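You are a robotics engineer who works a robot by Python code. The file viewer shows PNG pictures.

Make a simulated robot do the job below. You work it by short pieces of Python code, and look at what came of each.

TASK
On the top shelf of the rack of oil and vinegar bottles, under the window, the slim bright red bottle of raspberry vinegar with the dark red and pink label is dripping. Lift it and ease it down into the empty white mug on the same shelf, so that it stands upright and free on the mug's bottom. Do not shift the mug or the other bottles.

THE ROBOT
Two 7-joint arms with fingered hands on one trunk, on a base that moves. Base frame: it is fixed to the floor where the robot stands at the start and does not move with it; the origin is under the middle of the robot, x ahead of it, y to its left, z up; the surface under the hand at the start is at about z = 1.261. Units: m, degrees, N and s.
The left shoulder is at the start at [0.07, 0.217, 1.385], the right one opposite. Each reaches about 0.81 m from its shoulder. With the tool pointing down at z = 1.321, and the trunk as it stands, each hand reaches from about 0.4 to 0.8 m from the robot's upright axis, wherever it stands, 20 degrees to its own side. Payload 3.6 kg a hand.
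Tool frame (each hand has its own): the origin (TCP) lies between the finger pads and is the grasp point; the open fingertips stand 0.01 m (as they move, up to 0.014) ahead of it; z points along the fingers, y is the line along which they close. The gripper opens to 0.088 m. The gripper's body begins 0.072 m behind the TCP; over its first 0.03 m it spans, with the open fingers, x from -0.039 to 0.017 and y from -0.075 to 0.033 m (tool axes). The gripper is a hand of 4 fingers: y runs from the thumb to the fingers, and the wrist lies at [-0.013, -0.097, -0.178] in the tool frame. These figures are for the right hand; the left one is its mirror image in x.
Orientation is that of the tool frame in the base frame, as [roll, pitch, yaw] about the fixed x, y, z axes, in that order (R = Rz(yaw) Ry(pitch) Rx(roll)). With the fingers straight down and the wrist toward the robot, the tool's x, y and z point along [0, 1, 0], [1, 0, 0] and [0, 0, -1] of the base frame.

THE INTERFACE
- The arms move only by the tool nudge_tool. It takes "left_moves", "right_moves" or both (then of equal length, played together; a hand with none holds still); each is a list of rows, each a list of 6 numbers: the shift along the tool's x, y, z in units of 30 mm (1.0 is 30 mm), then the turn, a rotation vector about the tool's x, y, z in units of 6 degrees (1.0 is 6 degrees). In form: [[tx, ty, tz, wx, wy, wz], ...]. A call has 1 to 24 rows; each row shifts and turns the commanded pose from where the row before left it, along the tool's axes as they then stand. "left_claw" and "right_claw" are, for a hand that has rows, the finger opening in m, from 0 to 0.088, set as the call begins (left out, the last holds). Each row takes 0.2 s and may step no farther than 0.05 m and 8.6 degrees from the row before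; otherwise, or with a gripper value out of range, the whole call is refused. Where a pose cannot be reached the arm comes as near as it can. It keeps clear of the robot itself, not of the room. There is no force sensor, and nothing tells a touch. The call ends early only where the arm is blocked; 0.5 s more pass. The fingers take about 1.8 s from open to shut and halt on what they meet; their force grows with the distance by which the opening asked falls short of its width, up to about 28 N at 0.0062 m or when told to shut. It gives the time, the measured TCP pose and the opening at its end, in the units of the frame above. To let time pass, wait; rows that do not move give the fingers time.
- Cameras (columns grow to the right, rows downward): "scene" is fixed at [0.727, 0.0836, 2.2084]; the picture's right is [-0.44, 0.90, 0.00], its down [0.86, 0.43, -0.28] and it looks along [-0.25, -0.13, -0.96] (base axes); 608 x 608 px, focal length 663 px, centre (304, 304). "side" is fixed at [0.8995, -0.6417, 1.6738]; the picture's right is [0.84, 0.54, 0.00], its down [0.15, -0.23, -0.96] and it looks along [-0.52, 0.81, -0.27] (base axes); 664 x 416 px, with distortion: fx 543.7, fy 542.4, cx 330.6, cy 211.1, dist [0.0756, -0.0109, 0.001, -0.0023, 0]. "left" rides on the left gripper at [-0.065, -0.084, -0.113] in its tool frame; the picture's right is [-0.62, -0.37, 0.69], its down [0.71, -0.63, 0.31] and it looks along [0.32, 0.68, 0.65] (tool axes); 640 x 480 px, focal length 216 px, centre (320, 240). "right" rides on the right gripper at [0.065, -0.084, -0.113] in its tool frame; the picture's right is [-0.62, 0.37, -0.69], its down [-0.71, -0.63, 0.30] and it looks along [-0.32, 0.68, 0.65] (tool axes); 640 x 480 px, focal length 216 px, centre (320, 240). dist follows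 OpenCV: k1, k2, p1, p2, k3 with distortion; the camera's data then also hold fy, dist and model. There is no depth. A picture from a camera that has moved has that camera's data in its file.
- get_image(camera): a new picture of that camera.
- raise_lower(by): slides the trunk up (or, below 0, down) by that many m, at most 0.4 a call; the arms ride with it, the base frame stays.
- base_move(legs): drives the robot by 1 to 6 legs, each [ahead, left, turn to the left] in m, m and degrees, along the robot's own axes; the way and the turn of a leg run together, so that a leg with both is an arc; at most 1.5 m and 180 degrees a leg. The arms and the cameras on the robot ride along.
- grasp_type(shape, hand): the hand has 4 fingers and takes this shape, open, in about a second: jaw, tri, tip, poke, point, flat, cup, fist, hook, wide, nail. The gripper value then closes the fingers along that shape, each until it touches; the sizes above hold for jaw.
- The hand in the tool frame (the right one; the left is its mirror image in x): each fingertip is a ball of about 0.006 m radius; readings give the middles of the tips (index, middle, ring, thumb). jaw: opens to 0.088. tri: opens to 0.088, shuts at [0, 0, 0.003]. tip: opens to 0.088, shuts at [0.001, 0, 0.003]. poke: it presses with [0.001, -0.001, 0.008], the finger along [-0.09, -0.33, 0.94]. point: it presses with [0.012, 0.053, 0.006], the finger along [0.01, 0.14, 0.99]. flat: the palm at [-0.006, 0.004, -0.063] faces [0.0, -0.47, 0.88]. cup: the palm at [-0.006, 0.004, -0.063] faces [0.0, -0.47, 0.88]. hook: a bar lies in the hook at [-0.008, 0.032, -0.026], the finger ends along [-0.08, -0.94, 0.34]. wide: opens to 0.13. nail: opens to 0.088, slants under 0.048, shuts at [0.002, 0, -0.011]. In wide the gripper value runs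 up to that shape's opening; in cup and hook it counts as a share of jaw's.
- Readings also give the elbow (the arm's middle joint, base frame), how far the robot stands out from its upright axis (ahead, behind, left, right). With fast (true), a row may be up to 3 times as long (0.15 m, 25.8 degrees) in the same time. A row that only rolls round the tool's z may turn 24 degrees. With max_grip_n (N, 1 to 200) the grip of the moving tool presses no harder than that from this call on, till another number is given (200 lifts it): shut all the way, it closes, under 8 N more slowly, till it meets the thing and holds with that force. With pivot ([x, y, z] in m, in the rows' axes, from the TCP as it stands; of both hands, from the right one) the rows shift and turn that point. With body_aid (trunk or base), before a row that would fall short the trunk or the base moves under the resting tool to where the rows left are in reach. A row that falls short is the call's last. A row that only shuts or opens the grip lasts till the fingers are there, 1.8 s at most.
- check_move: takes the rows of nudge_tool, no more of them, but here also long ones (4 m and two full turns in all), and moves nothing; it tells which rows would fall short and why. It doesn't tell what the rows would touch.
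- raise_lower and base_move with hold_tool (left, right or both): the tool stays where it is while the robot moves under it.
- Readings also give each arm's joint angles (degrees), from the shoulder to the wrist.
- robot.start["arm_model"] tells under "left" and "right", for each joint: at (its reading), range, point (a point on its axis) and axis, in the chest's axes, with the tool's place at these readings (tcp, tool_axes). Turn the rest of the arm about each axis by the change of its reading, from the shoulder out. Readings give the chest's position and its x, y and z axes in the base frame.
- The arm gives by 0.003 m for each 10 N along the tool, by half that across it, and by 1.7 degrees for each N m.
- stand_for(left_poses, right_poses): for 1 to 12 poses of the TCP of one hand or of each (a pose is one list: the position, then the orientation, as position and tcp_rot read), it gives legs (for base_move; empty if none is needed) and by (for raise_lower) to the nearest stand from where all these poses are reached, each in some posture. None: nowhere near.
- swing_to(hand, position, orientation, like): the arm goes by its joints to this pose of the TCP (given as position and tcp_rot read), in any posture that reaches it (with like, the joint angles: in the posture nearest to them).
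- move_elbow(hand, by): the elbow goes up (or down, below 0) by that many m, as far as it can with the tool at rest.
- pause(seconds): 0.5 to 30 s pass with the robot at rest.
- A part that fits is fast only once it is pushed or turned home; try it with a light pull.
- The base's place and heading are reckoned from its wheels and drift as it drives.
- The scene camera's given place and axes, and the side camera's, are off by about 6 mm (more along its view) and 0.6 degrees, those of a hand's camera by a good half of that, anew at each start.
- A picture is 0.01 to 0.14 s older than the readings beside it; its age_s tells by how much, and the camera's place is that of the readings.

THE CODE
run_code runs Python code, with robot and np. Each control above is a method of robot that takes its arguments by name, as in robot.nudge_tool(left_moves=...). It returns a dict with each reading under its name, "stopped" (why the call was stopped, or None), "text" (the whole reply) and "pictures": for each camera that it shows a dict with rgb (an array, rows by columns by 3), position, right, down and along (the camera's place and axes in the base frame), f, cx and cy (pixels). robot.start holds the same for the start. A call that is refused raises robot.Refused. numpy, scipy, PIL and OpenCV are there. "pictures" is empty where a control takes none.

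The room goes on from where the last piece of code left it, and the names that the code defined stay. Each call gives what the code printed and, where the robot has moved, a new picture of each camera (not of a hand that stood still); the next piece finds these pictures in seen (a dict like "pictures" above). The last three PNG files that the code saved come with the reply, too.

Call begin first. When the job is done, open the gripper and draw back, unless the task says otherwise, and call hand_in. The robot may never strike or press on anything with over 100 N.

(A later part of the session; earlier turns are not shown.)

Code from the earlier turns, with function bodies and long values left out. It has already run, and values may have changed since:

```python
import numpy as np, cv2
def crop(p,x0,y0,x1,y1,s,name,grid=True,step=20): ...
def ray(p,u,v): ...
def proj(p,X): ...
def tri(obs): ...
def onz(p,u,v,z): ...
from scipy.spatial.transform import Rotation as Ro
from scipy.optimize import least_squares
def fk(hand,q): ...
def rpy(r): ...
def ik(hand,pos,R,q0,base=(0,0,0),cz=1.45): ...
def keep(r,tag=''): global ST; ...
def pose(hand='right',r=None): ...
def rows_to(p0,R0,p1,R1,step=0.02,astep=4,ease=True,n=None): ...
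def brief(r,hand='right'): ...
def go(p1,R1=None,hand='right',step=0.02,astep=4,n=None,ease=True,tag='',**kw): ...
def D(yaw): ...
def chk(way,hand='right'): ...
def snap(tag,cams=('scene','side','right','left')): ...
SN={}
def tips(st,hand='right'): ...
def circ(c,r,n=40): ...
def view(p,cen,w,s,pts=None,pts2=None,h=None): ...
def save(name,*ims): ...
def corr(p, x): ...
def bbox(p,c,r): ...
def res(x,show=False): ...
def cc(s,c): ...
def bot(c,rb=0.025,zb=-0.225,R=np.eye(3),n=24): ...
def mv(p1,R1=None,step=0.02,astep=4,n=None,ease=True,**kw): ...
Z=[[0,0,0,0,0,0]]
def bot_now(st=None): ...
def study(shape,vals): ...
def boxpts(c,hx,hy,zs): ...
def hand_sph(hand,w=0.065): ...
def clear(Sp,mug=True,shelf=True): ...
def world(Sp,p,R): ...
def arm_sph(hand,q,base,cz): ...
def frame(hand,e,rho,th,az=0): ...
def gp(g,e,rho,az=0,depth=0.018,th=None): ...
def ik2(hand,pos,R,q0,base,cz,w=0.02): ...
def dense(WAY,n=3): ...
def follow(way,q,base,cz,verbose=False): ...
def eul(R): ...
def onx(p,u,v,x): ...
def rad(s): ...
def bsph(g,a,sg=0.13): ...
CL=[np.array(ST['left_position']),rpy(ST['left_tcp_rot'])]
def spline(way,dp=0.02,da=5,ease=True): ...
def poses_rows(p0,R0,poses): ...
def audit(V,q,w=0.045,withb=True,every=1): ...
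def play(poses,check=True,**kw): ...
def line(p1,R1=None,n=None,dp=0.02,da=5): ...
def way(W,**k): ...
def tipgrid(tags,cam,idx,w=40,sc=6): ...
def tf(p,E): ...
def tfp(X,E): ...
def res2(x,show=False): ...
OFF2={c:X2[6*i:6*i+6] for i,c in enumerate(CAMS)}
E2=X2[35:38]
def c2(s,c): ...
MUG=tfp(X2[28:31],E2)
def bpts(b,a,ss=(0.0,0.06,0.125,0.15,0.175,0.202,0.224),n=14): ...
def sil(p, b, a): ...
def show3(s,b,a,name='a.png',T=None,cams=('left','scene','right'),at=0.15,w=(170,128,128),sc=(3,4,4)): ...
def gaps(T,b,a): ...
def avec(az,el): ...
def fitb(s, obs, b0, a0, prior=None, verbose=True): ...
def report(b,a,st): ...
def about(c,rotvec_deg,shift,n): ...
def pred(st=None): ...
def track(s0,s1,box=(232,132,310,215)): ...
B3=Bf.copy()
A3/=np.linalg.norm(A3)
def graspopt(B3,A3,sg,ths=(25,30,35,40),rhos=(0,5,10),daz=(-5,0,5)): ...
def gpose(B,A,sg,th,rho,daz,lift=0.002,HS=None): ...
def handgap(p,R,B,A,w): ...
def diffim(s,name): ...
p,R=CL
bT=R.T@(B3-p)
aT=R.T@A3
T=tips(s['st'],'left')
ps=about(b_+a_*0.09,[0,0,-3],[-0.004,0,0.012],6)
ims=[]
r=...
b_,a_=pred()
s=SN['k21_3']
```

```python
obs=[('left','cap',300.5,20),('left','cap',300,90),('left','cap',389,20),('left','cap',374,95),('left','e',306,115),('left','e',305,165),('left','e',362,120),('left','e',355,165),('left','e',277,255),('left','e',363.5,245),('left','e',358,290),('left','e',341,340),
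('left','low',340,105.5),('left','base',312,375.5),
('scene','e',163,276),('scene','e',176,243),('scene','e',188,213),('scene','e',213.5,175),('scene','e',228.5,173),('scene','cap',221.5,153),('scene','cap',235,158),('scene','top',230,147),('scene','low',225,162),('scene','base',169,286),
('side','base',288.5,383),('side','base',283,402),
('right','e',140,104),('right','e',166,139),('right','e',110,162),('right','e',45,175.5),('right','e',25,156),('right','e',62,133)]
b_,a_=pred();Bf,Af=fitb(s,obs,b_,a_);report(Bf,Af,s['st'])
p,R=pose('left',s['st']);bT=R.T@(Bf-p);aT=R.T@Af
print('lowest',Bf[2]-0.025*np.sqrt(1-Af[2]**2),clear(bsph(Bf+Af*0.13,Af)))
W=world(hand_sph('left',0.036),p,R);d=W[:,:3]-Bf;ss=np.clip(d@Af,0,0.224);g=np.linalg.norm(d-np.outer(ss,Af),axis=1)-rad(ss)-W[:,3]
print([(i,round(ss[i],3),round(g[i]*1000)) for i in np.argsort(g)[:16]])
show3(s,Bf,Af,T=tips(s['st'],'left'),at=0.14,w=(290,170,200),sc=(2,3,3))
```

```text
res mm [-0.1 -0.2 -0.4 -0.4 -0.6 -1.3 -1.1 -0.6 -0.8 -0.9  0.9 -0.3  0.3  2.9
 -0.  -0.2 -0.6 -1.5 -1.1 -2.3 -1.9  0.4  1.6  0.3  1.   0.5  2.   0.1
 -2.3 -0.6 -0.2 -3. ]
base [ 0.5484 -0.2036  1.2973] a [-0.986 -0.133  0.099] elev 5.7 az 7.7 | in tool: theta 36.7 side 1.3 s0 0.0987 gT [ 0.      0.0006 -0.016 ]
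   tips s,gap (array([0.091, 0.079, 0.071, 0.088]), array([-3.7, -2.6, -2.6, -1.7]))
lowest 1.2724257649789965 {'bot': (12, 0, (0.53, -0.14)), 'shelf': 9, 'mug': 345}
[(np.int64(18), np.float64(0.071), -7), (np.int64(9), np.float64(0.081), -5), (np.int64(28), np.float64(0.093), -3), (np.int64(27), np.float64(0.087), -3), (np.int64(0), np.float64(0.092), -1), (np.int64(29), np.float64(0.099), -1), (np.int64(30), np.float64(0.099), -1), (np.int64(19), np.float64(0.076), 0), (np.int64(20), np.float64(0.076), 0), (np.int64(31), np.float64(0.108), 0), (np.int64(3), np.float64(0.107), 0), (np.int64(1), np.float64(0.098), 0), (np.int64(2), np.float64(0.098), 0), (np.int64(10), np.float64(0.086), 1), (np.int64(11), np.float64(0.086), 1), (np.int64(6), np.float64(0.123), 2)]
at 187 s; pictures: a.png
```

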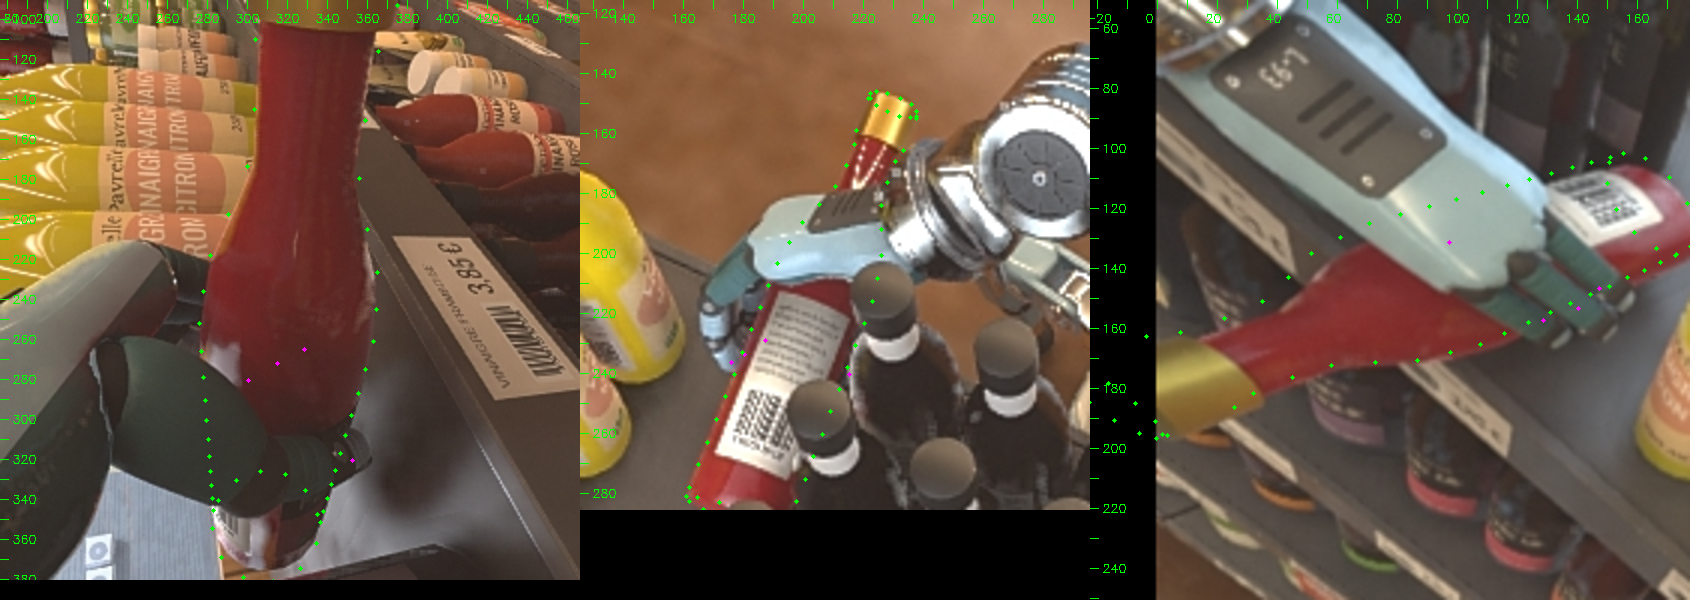

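```python
SREF=0.09
def bframe(e,rho,az):
    R,a=frame('left',e,rho,0,az);d=R[:,2];return np.c_[a,d,np.cross(a,d)]
def tframe():
    d=np.array([0,0,1.])-aT*aT[2];d/=np.linalg.norm(d);return np.c_[aT,d,np.cross(aT,d)]
def gp(g,e,rho,az=0,depth=None,th=None):
    R=bframe(e,rho,az)@tframe().T;return np.array(g,float)-R@(bT+aT*SREF),R
def params(p,R):
    a=R@aT;g=p+R@(bT+aT*SREF);e=np.degrees(np.arcsin(a[2]));az=np.degrees(np.arctan2(-a[1],-a[0]));F=bframe(e,0,az);d=R@tframe()[:,1]
    return tuple(g),e,np.degrees(np.arctan2(d@F[:,2],d@F[:,1])),az
def audit(V,q,w=0.036,every=1):
    b=(*ST['chest position'][:2],0);cz=ST['chest position'][2]
    for i,v in enumerate(V):
        p,R=gp(v[:3],*v[3:]);q,e=ik2('left',p,R,q,b,cz)
        if i%every and i!=len(V)-1:continue
        A,el=arm_sph('left',q,b,cz);a=R@aT;ch=clear(world(hand_sph('left',w),p,R));cb=clear(bsph(v[:3],a,SREF))
        print(v[:3].round(3),v[3:].round(0),q.round(0),round(e,1),'arm',clear(A,mug=False)['bot'][0],'hand',ch['bot'][:2],ch['shelf'],ch['mug'],'bottle',cb['bot'][0],cb['shelf'],cb['mug'])
    return q
P0=params(*CL);print(P0)
UP=[P0,((0.452,-0.219,1.35),6,5,5),((0.448,-0.222,1.44),12,5,2),((0.455,-0.222,1.52),35,20,0),((0.465,-0.222,1.58),65,60,0),((0.48,-0.21,1.62),90,112,0)]
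OVER=[UP[-1],((0.51,0.0,1.625),90,128,0),((0.54,0.212,1.62),90,145,0),((0.54,0.212,1.36),90,145,0)]
q=audit(spline(UP,da=6),np.array(ST['left_joint angles']),every=2);q=audit(spline(OVER,dp=0.03),q,every=3)
# mug floor from the dark ring
def ringfit():
    ob=[(tf(corr(SN['fall']['scene'],OFF2['scene']),E2),[(414.3,482),(390,456.5),(392,506.3),(407.5,464),(408,499)]),
        (c2(SN['r4'],'left'),[(243,391.5),(264,417),(226,398),(258,399),(262.5,428)]),
        (c2(SN['r5'],'left'),[(258,363.5),(285.3,397),(240,369),(277,373)]),
        (tf(corr(SN['mug_lo']['right'],OFF2['right']),E2),[(215,300.5),(194,281),(208,317),(208,286)])]
    def f(x):
        out=[]
        for p,pts in ob:
            for u,v in pts:
                o,d=ray(p,u,v);X=o+d*(x[2]-o[2])/d[2];out.append((np.hypot(X[0]-x[0],X[1]-x[1])-x[3])*1000)
        return out
    so=least_squares(f,[MUG[0],MUG[1],1.268,0.033]);print(so.x.round(4),so.fun.round(1))
ringfit();print(MUG)
```

```text
((np.float64(0.4604853082222003), np.float64(-0.2168750805933786), np.float64(1.3066309926282762)), np.float64(5.814166310441997), np.float64(7.869952950604148), np.float64(7.633557087963171))
[ 0.46  -0.217  1.307] [6. 8. 8.] [ 94.  29. -96. 109.  58. -41.   5.] 0.0 arm 43 hand (13, 40) 21 333 bottle 14 10 346
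[ 0.457 -0.218  1.326] [6. 7. 6.] [ 97.  29. -95. 109.  63. -43.   1.] 0.0 arm 49 hand (15, 40) 41 340 bottle 16 29 350
[ 0.451 -0.219  1.364] [7. 5. 5.] [100.  28. -92. 108.  74. -46.  -6.] 0.0 arm 55 hand (20, 22) 80 354 bottle 20 65 355
[ 0.45  -0.221  1.403] [10.  5.  3.] [103.  28. -87. 104.  84. -50. -12.] 0.0 arm 68 hand (20, 21) 119 367 bottle 23 101 360
[ 0.448 -0.222  1.441] [12.  5.  2.] [104.  26. -83. 100.  93. -55. -17.] 0.0 arm 93 hand (25, 10) 157 381 bottle 26 135 368
[ 0.451 -0.222  1.476] [22. 12.  1.] [103.  25. -77.  92. 103. -58. -19.] 0.0 arm 99 hand (32, 10) 190 376 bottle 31 156 374
[ 0.454 -0.222  1.51 ] [32. 18.  0.] [103.  23. -73.  85. 111. -61. -17.] 0.0 arm 101 hand (40, 10) 223 375 bottle 40 179 382
[ 0.457 -0.222  1.53 ] [40. 27.  0.] [102.  24. -71.  84. 115. -59. -10.] 0.0 arm 97 hand (52, 9) 242 367 bottle 41 190 386
[ 0.459 -0.222  1.544] [47. 36.  0.] [101.  26. -71.  85. 115. -54.  -0.] 0.0 arm 95 hand (64, 9) 257 360 bottle 42 197 390
[ 0.461 -0.222  1.558] [54. 45.  0.] [102.  28. -72.  88. 114. -48.  12.] 0.0 arm 99 hand (76, 9) 272 360 bottle 44 204 394
[ 0.464 -0.222  1.572] [61. 55.  0.] [105.  30. -75.  90. 111. -43.  27.] 0.0 arm 110 hand (90, 9) 288 366 bottle 45 213 399
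[ 0.466 -0.221  1.584] [67. 65.  0.] [109.  32. -79.  93. 104. -39.  46.] 0.0 arm 125 hand (101, 18) 302 378 bottle 47 221 402
[ 0.469 -0.219  1.592] [72. 75.  0.] [115.  33. -84.  97.  94. -37.  69.] 0.0 arm 144 hand (110, 18) 313 393 bottle 49 226 403
[ 0.472 -0.216  1.6  ] [77. 86.  0.] [120.  32. -86.  98.  84. -41.  90.] 0.0 arm 162 hand (119, 18) 319 414 bottle 49 233 405
[ 0.475 -0.214  1.608] [82. 96.  0.] [124.  30. -88.  98.  79. -48. 105.] 0.0 arm 181 hand (123, 19) 324 427 bottle 51 240 407
[ 0.478 -0.211  1.616] [ 87. 107.   0.] [128.  26. -89.  95.  78. -58. 116.] 0.0 arm 200 hand (125, 19) 330 430 bottle 54 247 409
[ 0.48 -0.21  1.62] [ 90. 112.   0.] [129.  24. -90.  93.  79. -62. 120.] 0.0 arm 206 hand (127, 19) 333 431 bottle 56 251 411
[ 0.48 -0.21  1.62] [ 90. 112.   0.] [129.  24. -90.  93.  79. -62. 120.] 0.0 arm 206 hand (127, 19) 333 431 bottle 56 251 411
[ 0.488 -0.153  1.621] [ 90. 116.   0.] [130.  32. -91.  97.  79. -64. 120.] 0.0 arm 208 hand (119, 18) 335 389 bottle 37 252 362
[ 0.5   -0.069  1.623] [ 90. 123.   0.] [131.  43. -92. 102.  79. -67. 117.] 0.0 arm 206 hand (121, 18) 337 335 bottle 40 254 295
[0.512 0.016 1.625] [ 90. 129.   0.] [132.  53. -93. 103.  78. -69. 113.] 0.0 arm 204 hand (122, 18) 338 290 bottle 40 256 238
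[0.524 0.1   1.623] [ 90. 136.   0.] [132.  60. -95. 101.  76. -70. 108.] 0.0 arm 203 hand (109, 18) 336 260 bottle 27 254 194
[0.536 0.185 1.621] [ 90. 143.   0.] [132.  66. -96.  97.  74. -70. 102.] 0.0 arm 206 hand (128, 27) 334 249 bottle 56 252 174
[0.54  0.212 1.562] [ 90. 145.   0.] [128.  73. -99. 103.  68. -65. 106.] 0.0 arm 163 hand (76, 22) 275 194 bottle 63 193 120
[0.54  0.212 1.475] [ 90. 145.   0.] [ 122.   80. -104.  112.   58.  -57.  114.] 0.0 arm 109 hand (30, 26) 188 116 bottle 52 106 59
[0.54  0.212 1.389] [ 90. 145.   0.] [ 114.   83. -110.  116.   45.  -49.  124.] 0.0 arm 87 hand (18, 36) 102 56 bottle 52 20 50
[0.54  0.212 1.36 ] [ 90. 145.   0.] [ 112.   83. -112.  116.   39.  -46.  128.] 0.0 arm 78 hand (18, 36) 73 46 bottle 52 -9 50
[0.6549 0.1903 1.2665 0.0338] [-0.5 -0.3 -0.5  0.2 -0.5  0.8  0.9  0.6  0.6  1.1  0.1 -0.3  0.9 -1.1
 -0.3 -0.5 -0.6 -0.5]
[0.6548118  0.19036956 1.35587453]
at 187 s; pictures: none, as the robot has not moved
```

```python
def capmark(s):
    im=np.asarray(s['left']['rgb']).astype(np.float32);im=cv2.GaussianBlur(im,(3,3),0)
    red=((im[...,0]>1.9*im[...,1])&(im[...,0]>1.7*im[...,2])&(im[...,0]>45)).astype(np.uint8)
    red=cv2.morphologyEx(red,cv2.MORPH_OPEN,np.ones((7,7),np.uint8))
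    n,lab=cv2.connectedComponents(red);k=np.bincount(lab[200:280,280:350].ravel());k[0]=0;m=lab==k.argmax()
    rows=np.where(m[:,230:400].sum(1)>25)[0];top=rows.min();out=[int(top)]
    for v in(top+15,245):
        ii=np.where(m[v,230:400])[0]+230;out+=[int(ii.min()),int(ii.max())]
    return out
print(capmark(SN['k21_3']))
r=play(way(UP[:3],dp=0.014));s=snap('u1');print(r['left_grip_width'],r['left_fingertips'],capmark(s))
m0=np.array(capmark(SN['k21_3']));m1=np.array(capmark(s))
if abs(m1[0]-m0[0])<12 and r['left_grip_width']>0.027:
    r=play(way(UP[2:4],dp=0.018));s=snap('u2');print(r['left_grip_width'],r['left_fingertips'],capmark(s))
b_,a_=pred();show3(s,b_,a_,T=tips(s['st'],'left'),at=0.14,cams=('left','scene','side'),w=(290,190,190),sc=(2,3,3))
```

```text
[106, 307, 358, 279, 356]
t 190.7 stopped None [0.445, -0.2231, 1.4271] [175.2, -24.6, 3.5] grip 0.0314 q [105.8, 26.3, -84.2, 100.1, 93.3, -54.2, -16.8] chest [-0.0456, -0.1286, 1.4486]
   err mm [-1.2 -0.5 -0.2] deg [-0.1  0.1 -0.1] elbow [0.2752, 0.1847, 1.5241]
0.0314 [[-0.0047, 0.0202, 0.0029], [0.0097, 0.0266, 0.0043], [0.0237, 0.0284, 0.0001], [0.001, -0.026, 0.0021]] [110, 307, 361, 278, 361]
t 193.0 stopped None [0.449, -0.2271, 1.51] [163.6, -0.4, 10.3] grip 0.0314 q [103.8, 22.7, -73.0, 82.8, 114.4, -61.7, -16.2] chest [-0.0456, -0.1283, 1.4488]
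   err mm [ 0.3 -1.3  0.5] deg [-0.1  0.   0.1] elbow [0.28, 0.1724, 1.5222]
0.0314 [[-0.0047, 0.0202, 0.0029], [0.01, 0.0257, 0.004], [0.0237, 0.0284, 0.0001], [0.001, -0.026, 0.0021]] [113, 316, 355, 277, 359]
at 193 s; pictures: scene, left, side, a.png
```

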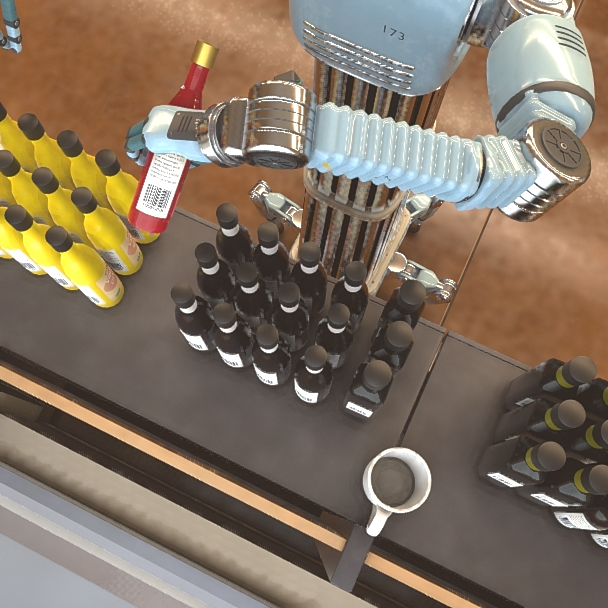

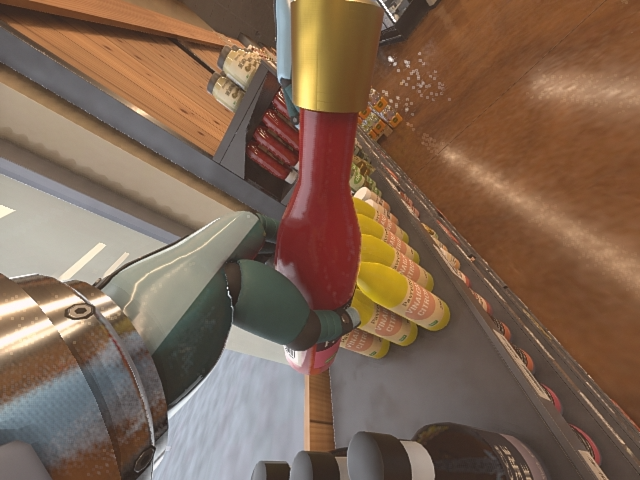

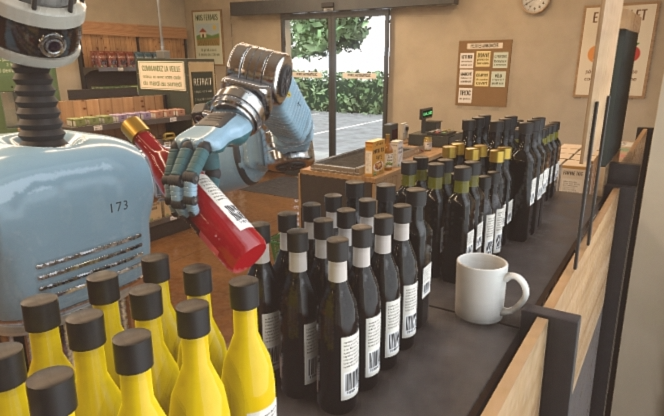

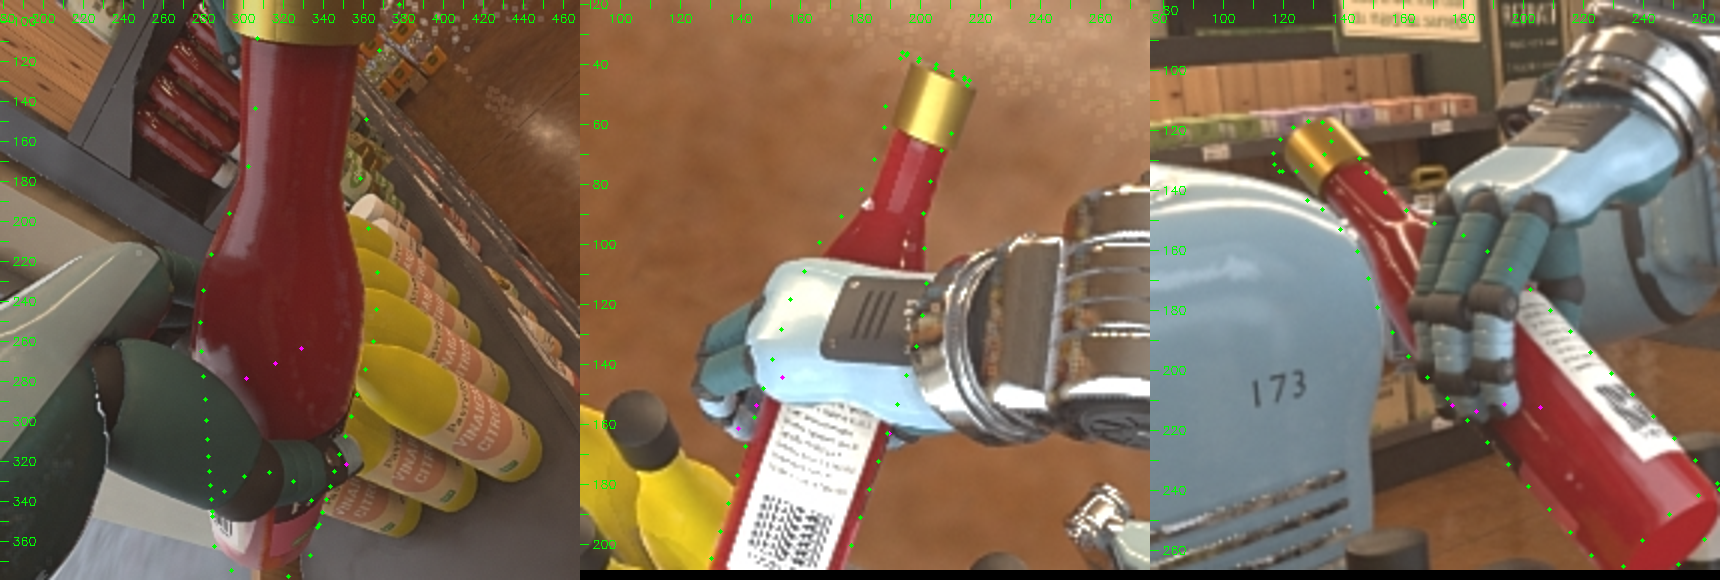

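```python
r=play(way(UP[3:],da=6,dp=0.02));s=snap('u3',('left','side','scene'));m=capmark(s);print(r['left_grip_width'],r['left_fingertips'],m)
assert m[0]<150
r=play(way(OVER[:3],dp=0.026));s=snap('u4',('left','side','scene'));m=capmark(s);print(r['left_grip_width'],r['left_fingertips'],m)
r=play(line(*gp((0.54,0.210,1.40),90,143,0),dp=0.025));s=snap('u5',('left','side','scene'));m=capmark(s);print(r['left_grip_width'],r['left_fingertips'],m)
b_,a_=pred();show3(s,b_,a_,T=tips(s['st'],'left'),at=0.12,cams=('left','scene','side'),w=(290,190,190),sc=(2,3,3))
s4=SN['u4'];b4,a4=pred(s4['st']);show3(s4,b4,a4,'b.png',T=tips(s4['st'],'left'),at=0.12,cams=('left','scene','side'),w=(290,190,190),sc=(2,3,3))
```

```text
t 197.4 stopped None [0.484, -0.2238, 1.6178] [178.0, 53.4, 109.3] grip 0.0308 q [134.4, 23.4, -95.2, 92.6, 83.3, -58.6, 120.7] chest [-0.0454, -0.1294, 1.4511]
   err mm [-0.2 -1.7 -1.3] deg [-0.1  0.1 -0.1] elbow [0.2181, 0.1734, 1.6358]
0.0308 [[-0.0048, 0.0197, 0.0021], [0.0098, 0.0243, 0.0039], [0.0228, 0.0274, 0.0], [0.0009, -0.0237, 0.0018]] [115, 292, 342, 274, 354]
t 201.6 stopped None [0.5502, 0.2038, 1.6184] [178.3, 53.2, 142.9] grip 0.0295 q [139.4, 66.8, -104.8, 94.7, 75.6, -67.9, 101.6] chest [-0.0452, -0.1279, 1.4491]
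   err mm [ 0.1 -0.3 -0.7] deg [-0.2  0.2  0.2] elbow [0.1198, 0.3331, 1.5474]
0.0295 [[-0.0048, 0.0167, 0.0016], [0.0088, 0.0233, 0.0027], [0.0235, 0.0269, -0.0013], [0.0013, -0.0222, 0.002]] [116, 284, 331, 268, 341]
t 204.8 stopped None [0.5493, 0.2019, 1.3979] [177.8, 53.3, 140.5] grip 0.0295 q [119.2, 83.5, -113.6, 115.9, 48.1, -48.1, 120.4] chest [-0.0448, -0.1276, 1.4525]
   err mm [-0.5  0.1 -1.2] deg [ 0.  -0.   0.2] elbow [0.0804, 0.3604, 1.4725]
0.0295 [[-0.0048, 0.0167, 0.0016], [0.0088, 0.0233, 0.0027], [0.0229, 0.027, -0.0009], [-0.0002, -0.022, 0.0016]] [114, 283, 331, 268, 343]
at 205 s; pictures: scene, left, side, a.png, b.png
```

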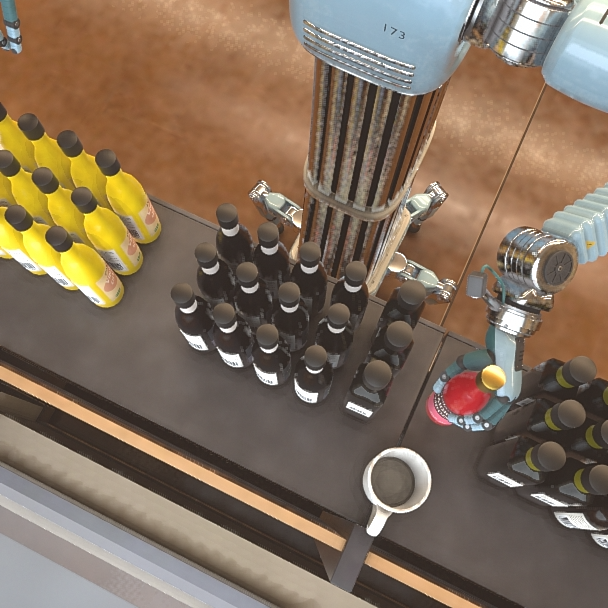

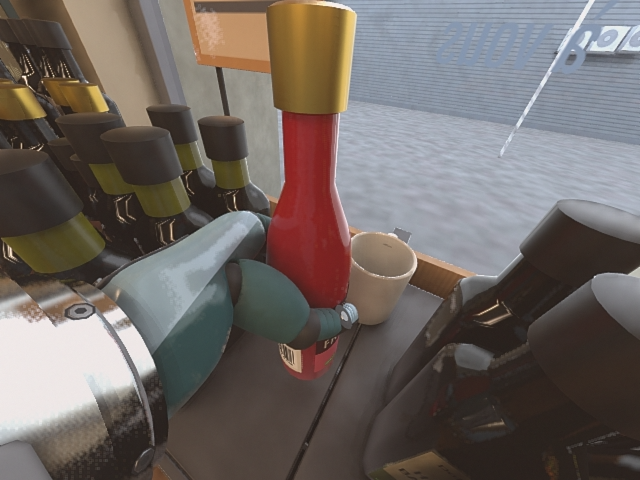

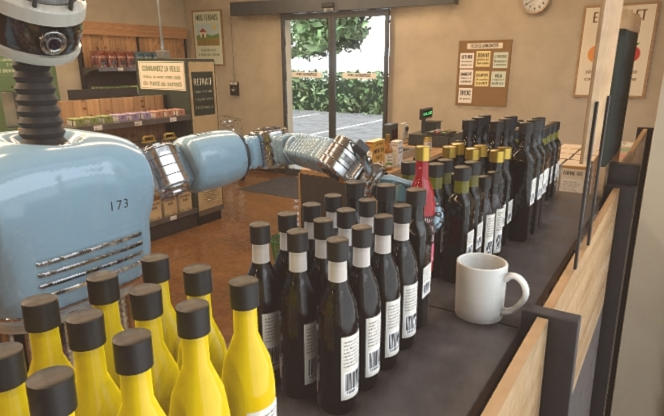

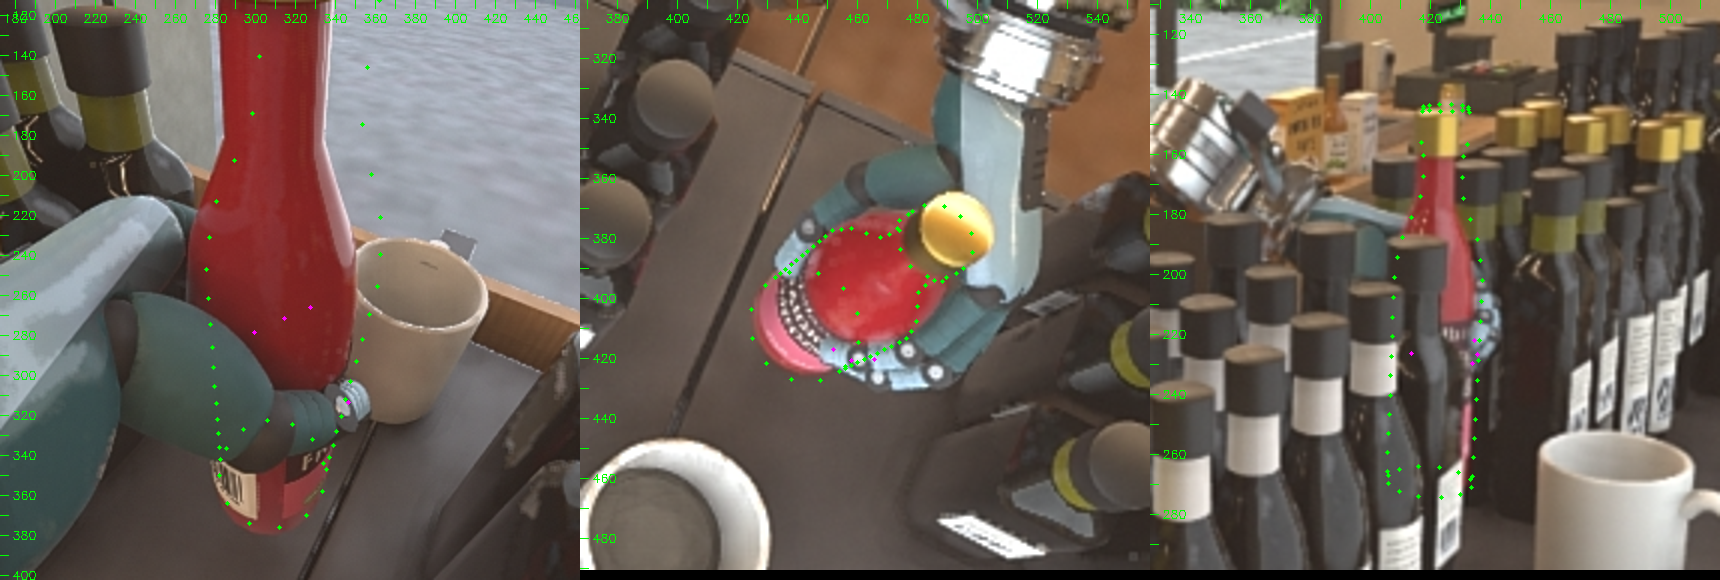

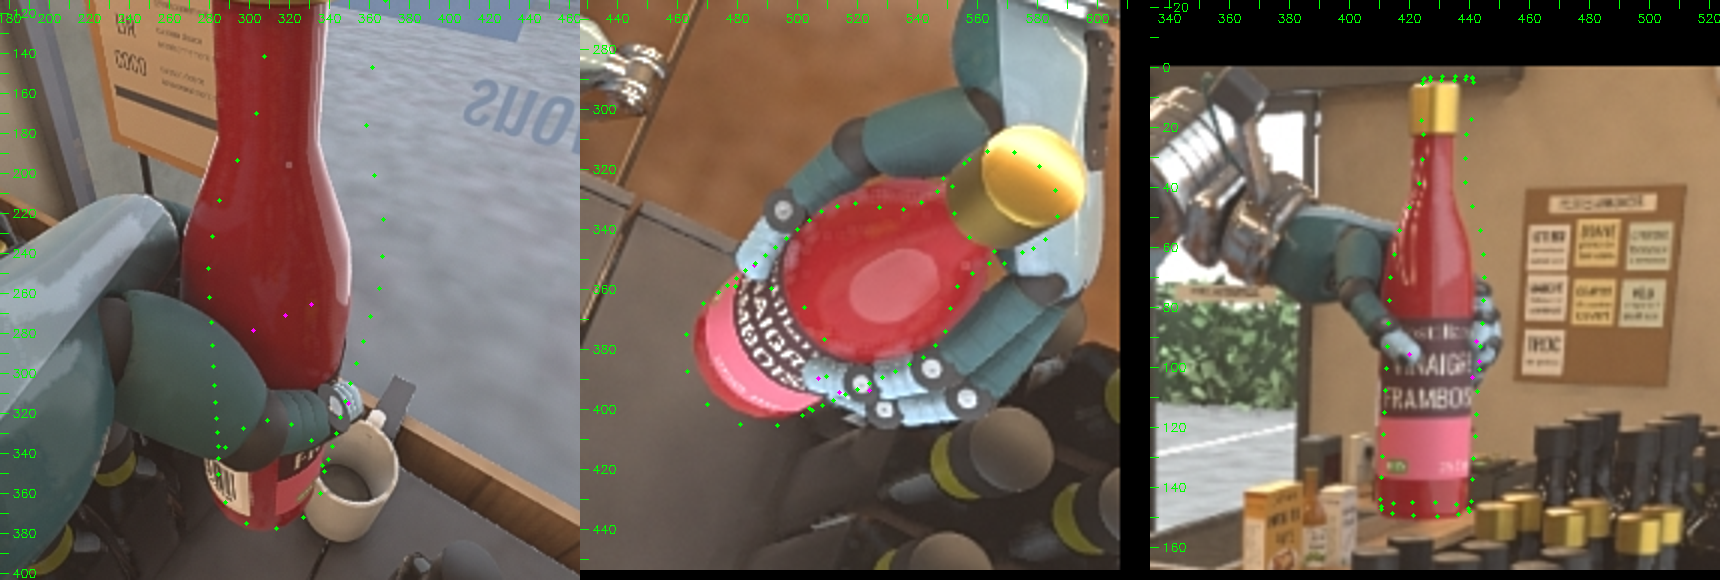

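```python
s=SN['u5']
save('a.png',view(s['left'],(312,100),130,4,h=200),view(s['left'],(312,290),130,4,h=200))
save('b.png',view(s['scene'],(466,395),100,8),view(s['side'],(424,190),60,8,h=100))
```

```text
at 205 s; pictures: a.png, b.png
```

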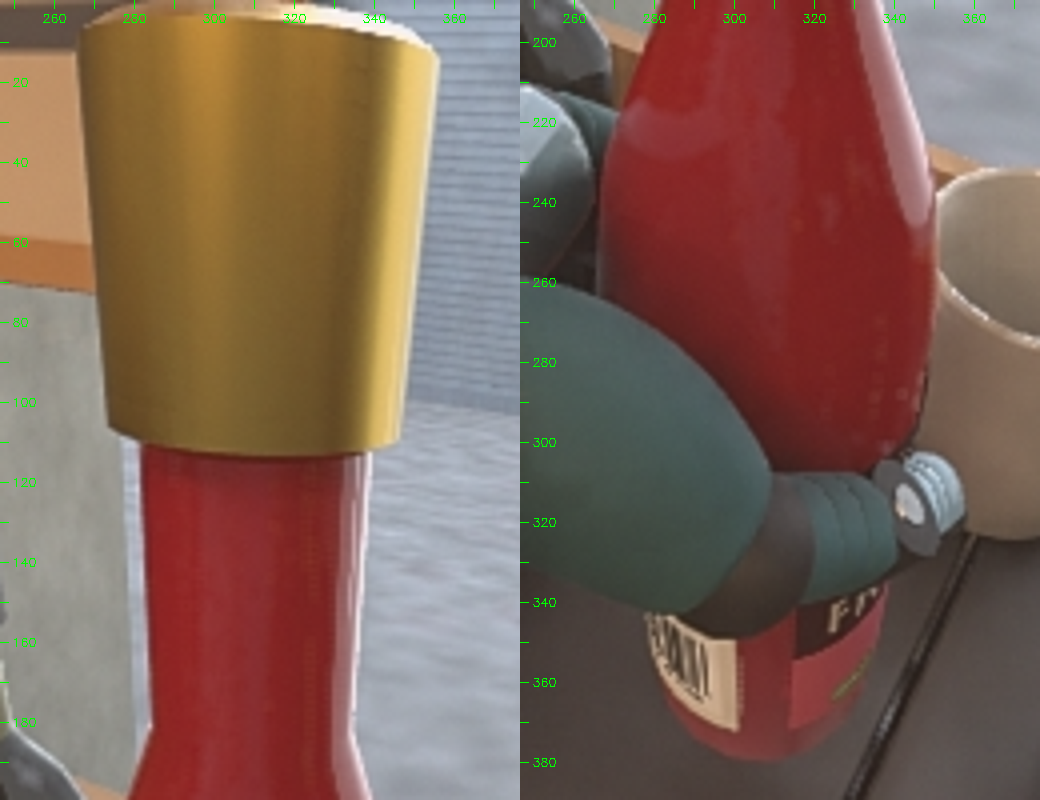

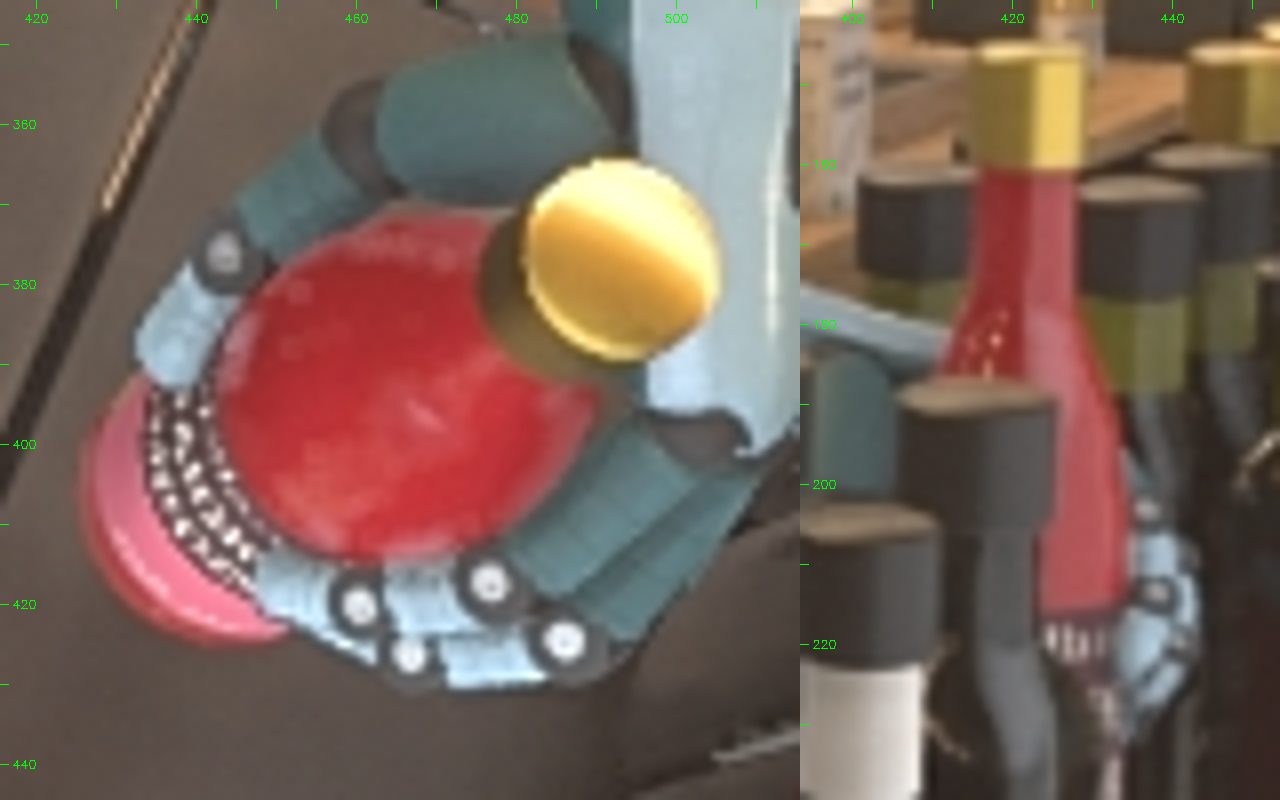

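```python
PROF=np.array([[0,0.0248],[0.12,0.0248],[0.13,0.024],[0.14,0.0225],[0.15,0.020],[0.16,0.016],[0.17,0.012],[0.176,0.0104],[0.202,0.0104],[0.2025,0.0128],[0.224,0.0128]])
obs=[('left','cap',266.3,20),('left','cap',273,100),('left','cap',355.5,20),('left','cap',347,100),('left','e',281.7,120),('left','e',284,170),('left','e',338.7,120),('left','e',336,170),('left','e',266,245),('left','e',351,240),('left','e',348,280),('left','e',279.5,350),('left','e',336,352),
('left','low',312,113.3),('left','top',310,2.5),('left','base',306,379.3),
('scene','top',493,364.2),('scene','top',505.5,378),('scene','top',494,389.7),('scene','top',481,377),('scene','base',425.5,405),('scene','base',443,425.3),
('side','cap',415.2,152),('side','cap',429,152),('side','top',422,144.8),('side','low',422,161),('side','e',435,205),('side','e',433.5,228)]
b_,a_=pred();Bf,Af=fitb(s,obs,b_,a_);report(Bf,Af,s['st']);print('tilt',np.degrees(Af[:2]).round(1))
p,R=pose('left',s['st']);bT=CL[1].T@(Bf-CL[0]);aT=CL[1].T@Af
show3(s,Bf,Af,T=tips(s['st'],'left'),at=0.12,cams=('left','scene','side'),w=(290,110,150),sc=(2,5,4))
```

```text
res mm [-0.1 -0.1 -0.2 -0.2 -0.1  0.3 -0.   0.6 -0.   0.2 -0.5  0.6  1.3  0.
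  0.5  0.1  1.1  0.2  0.3  0.   0.2  0.4 -1.6 -0.9  0.3  1.4  0.6 -0.6]
base [0.5376 0.2094 1.3065] a [-0.025  0.028  0.999] elev 87.8 az -48.9 | in tool: theta 38.8 side 1.7 s0 0.1046 gT [ 0.     -0.0002 -0.0221]
   tips s,gap (array([0.094, 0.083, 0.074, 0.089]), array([-3.3, -3. , -2.6, -2.5]))
tilt [-1.4  1.6]
at 205 s; pictures: a.png
```

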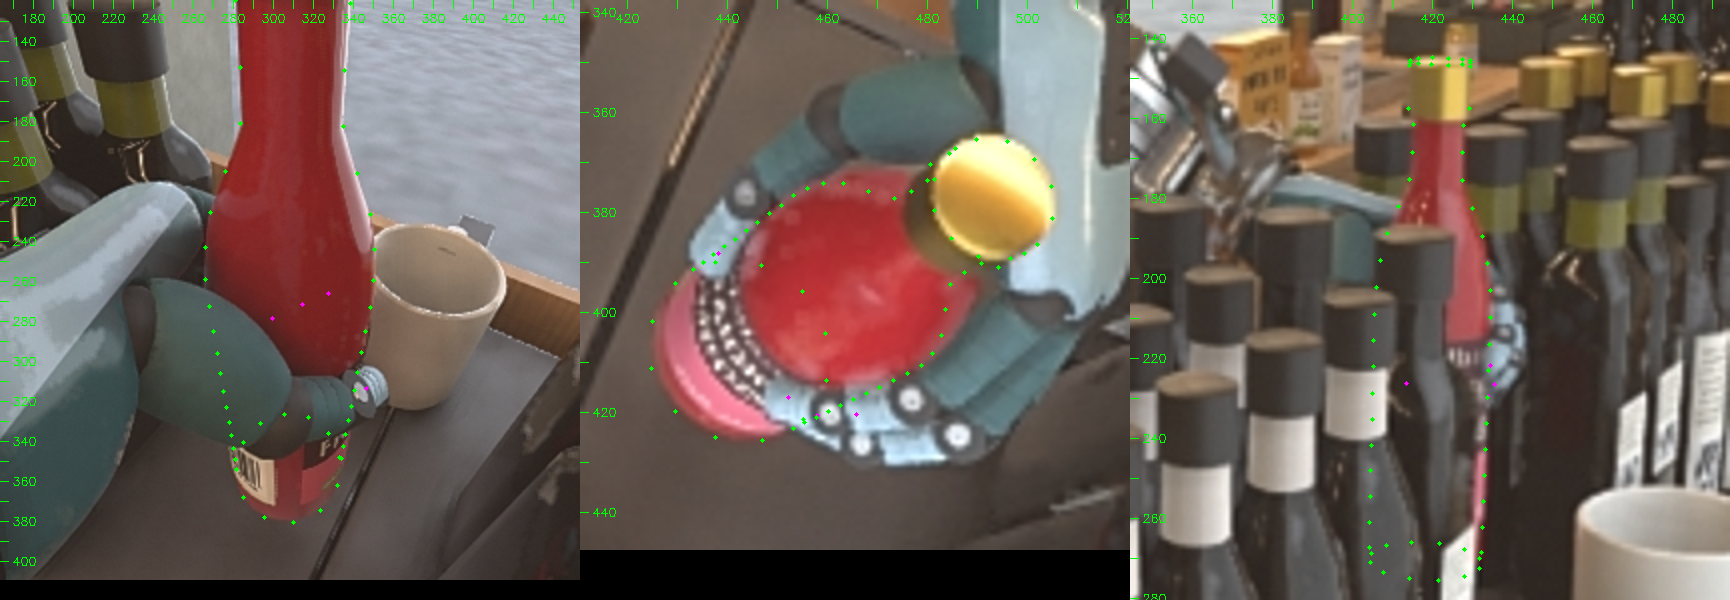

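```python
def upright_pose(base,yaw=0):
    a=CL[1]@aT;ax=np.cross(a,[0,0,1.]);Q=Ro.from_rotvec(ax/np.linalg.norm(ax)*np.arcsin(np.linalg.norm(ax))).as_matrix()
    R=Ro.from_euler('z',yaw,degrees=True).as_matrix()@Q@CL[1];return np.array(base,float)-R@bT,R
STAND=np.array([0.538,0.213,1.2615])
p,R=upright_pose(STAND+[0,0,0.005]);print(clear(world(hand_sph('left',0.06),p,R)))
r=play(line(p,R,n=8));s=snap('d1',('left','side','scene'));print(capmark(s))
def captop(s,c):
    # top edge and middle of the gold cap in the side picture
    p=c2(s,'side');u,v=proj(p,c)[0];im=np.asarray(p['rgb']).astype(float);u=int(round(u));v=int(round(v))
    return view(p,(u,v+8),40,10,None,np.vstack([circ(c,0.0128,16),circ(np.array(c)-[0,0,0.0225],0.0128,16)]))
b_,a_=pred();i1=captop(s,b_+a_*0.224)
ims=[i1]
for k in range(2):
    r=play(line(CL[0]+[0,0,-0.003],n=2));s=snap('d%d'%(k+2),('left','side','scene'));print(capmark(s));b_,a_=pred();print(b_);ims.append(captop(s,b_+a_*0.224))
save('a.png',*ims)
show3(s,b_,a_,'b.png',T=tips(s['st'],'left'),at=0.10,cams=('left','scene','side'),w=(290,110,150),sc=(2,5,4))
```

```text
{'bot': (16, 53, (0.47, 0.11)), 'shelf': 74, 'mug': 39}
t 206.7 stopped None [0.552, 0.2023, 1.3587] [177.3, 51.4, 139.7] grip 0.0296 q [114.5, 83.0, -115.1, 115.5, 42.1, -45.3, 123.9] chest [-0.0451, -0.1277, 1.4525]
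   err mm [-0.5 -0.5  0.2] deg [-0.2 -0.2 -0.2] elbow [0.0842, 0.3586, 1.4653]
[110, 284, 331, 269, 349]
t 207.6 stopped None [0.5531, 0.2027, 1.355] [177.3, 51.4, 139.9] grip 0.0293 q [114.2, 82.9, -115.3, 115.4, 41.6, -45.1, 124.4] chest [-0.045, -0.1277, 1.4525]
   err mm [ 0.6 -0.1 -0.5] deg [-0.2 -0.2  0. ] elbow [0.0871, 0.3605, 1.4672]
[111, 284, 331, 268, 349]
[0.538  0.213  1.2635]
t 208.5 stopped None [0.5521, 0.2034, 1.3527] [177.3, 51.1, 139.8] grip 0.0294 q [113.9, 82.6, -115.2, 115.3, 41.6, -45.2, 124.3] chest [-0.0474, -0.1281, 1.4529]
   err mm [-0.4  0.6  0.2] deg [ 0.   0.  -0.1] elbow [0.0876, 0.3617, 1.4655]
[113, 282, 330, 268, 348]
[0.538  0.213  1.2605]
at 208 s; pictures: scene, left, side, a.png, b.png
```

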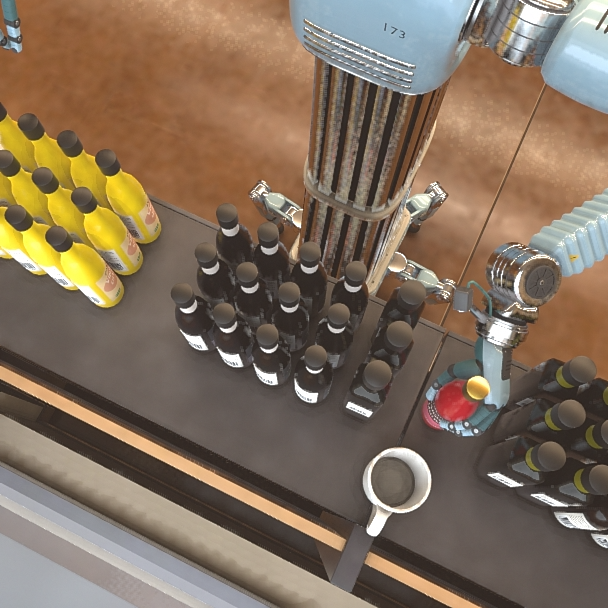

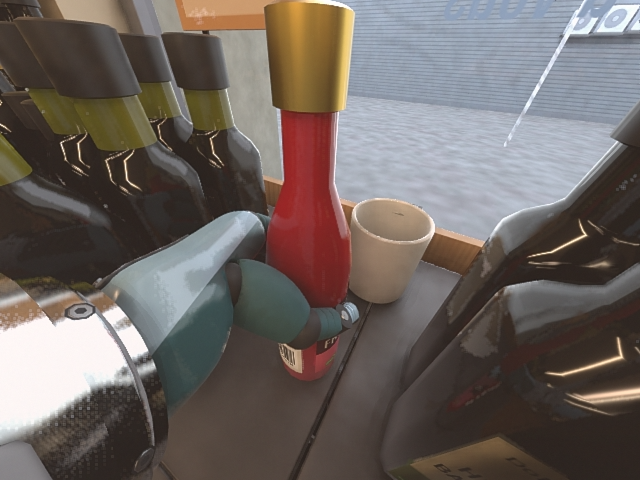

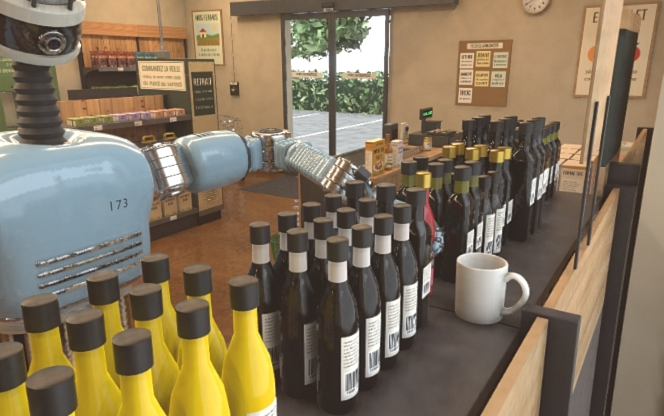

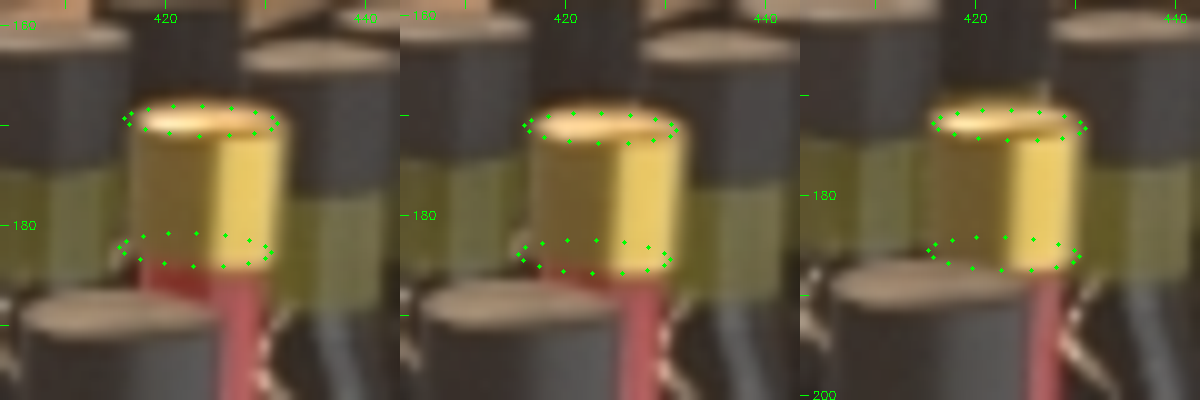

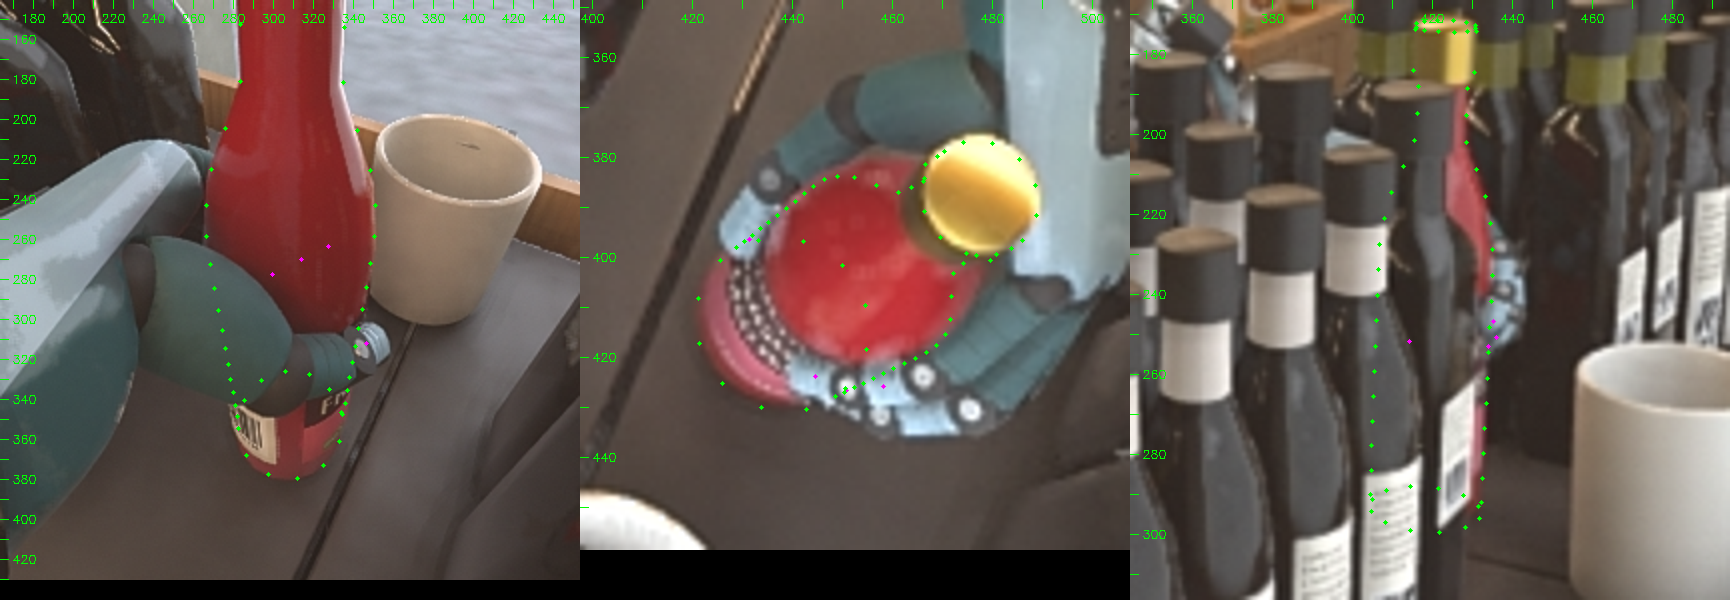

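```python
ims=[]
for f in(10,4,1.5):
    r=keep(robot.nudge_tool(left_moves=Z*2,left_claw=0.0,max_grip_n=f));s=snap('tmp',('left',));print(f,r['left_grip_width'],r['left_fingertips'],capmark(s))
for w in(0.039,0.045,0.052):
    r=keep(robot.nudge_tool(left_moves=Z*2,left_claw=w));s=snap('tmp',('left',));print(w,r['left_grip_width'],r['left_fingertips'],capmark(s))
r=keep(robot.pause(seconds=1.0))
s=snap('d5',('left','side','scene'));print(capmark(s))
UPV=np.array([0,0,1.]);show3(s,STAND,UPV,'b.png',T=tips(s['st'],'left'),at=0.12,cams=('left','scene','side'),w=(290,110,150),sc=(2,5,4))
```

```text
10 0.0325 [[-0.0053, 0.0184, 0.0032], [0.0092, 0.0231, 0.0024], [0.0213, 0.026, -0.0006], [-0.0011, -0.023, 0.0019]] [115, 281, 330, 267, 348]
4 0.0336 [[-0.005, 0.0193, 0.0032], [0.0092, 0.0231, 0.0024], [0.0228, 0.0272, -0.0001], [-0.0004, -0.0251, 0.0029]] [116, 282, 330, 267, 348]
1.5 0.0344 [[-0.0053, 0.0212, 0.0028], [0.0092, 0.0231, 0.0024], [0.0228, 0.0272, -0.0001], [-0.0002, -0.0248, 0.0018]] [116, 281, 329, 267, 348]
0.039 0.0391 [[-0.0053, 0.0247, 0.0036], [0.0089, 0.0255, 0.0039], [0.0237, 0.0272, -0.0001], [0.0, -0.0267, 0.003]] [111, 280, 329, 267, 348]
0.045 0.044 [[-0.0047, 0.0275, 0.0031], [0.0086, 0.0281, 0.0026], [0.0228, 0.0288, -0.0006], [-0.0004, -0.0291, 0.0028]] [113, 280, 329, 266, 348]
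0.052 0.0517 [[-0.0053, 0.0313, 0.0031], [0.0092, 0.0319, 0.0025], [0.0232, 0.0318, 0.0002], [0.0, -0.0324, 0.0027]] [112, 279, 329, 266, 348]
[113, 280, 329, 266, 348]
at 215 s; pictures: scene, left, side, b.png
```

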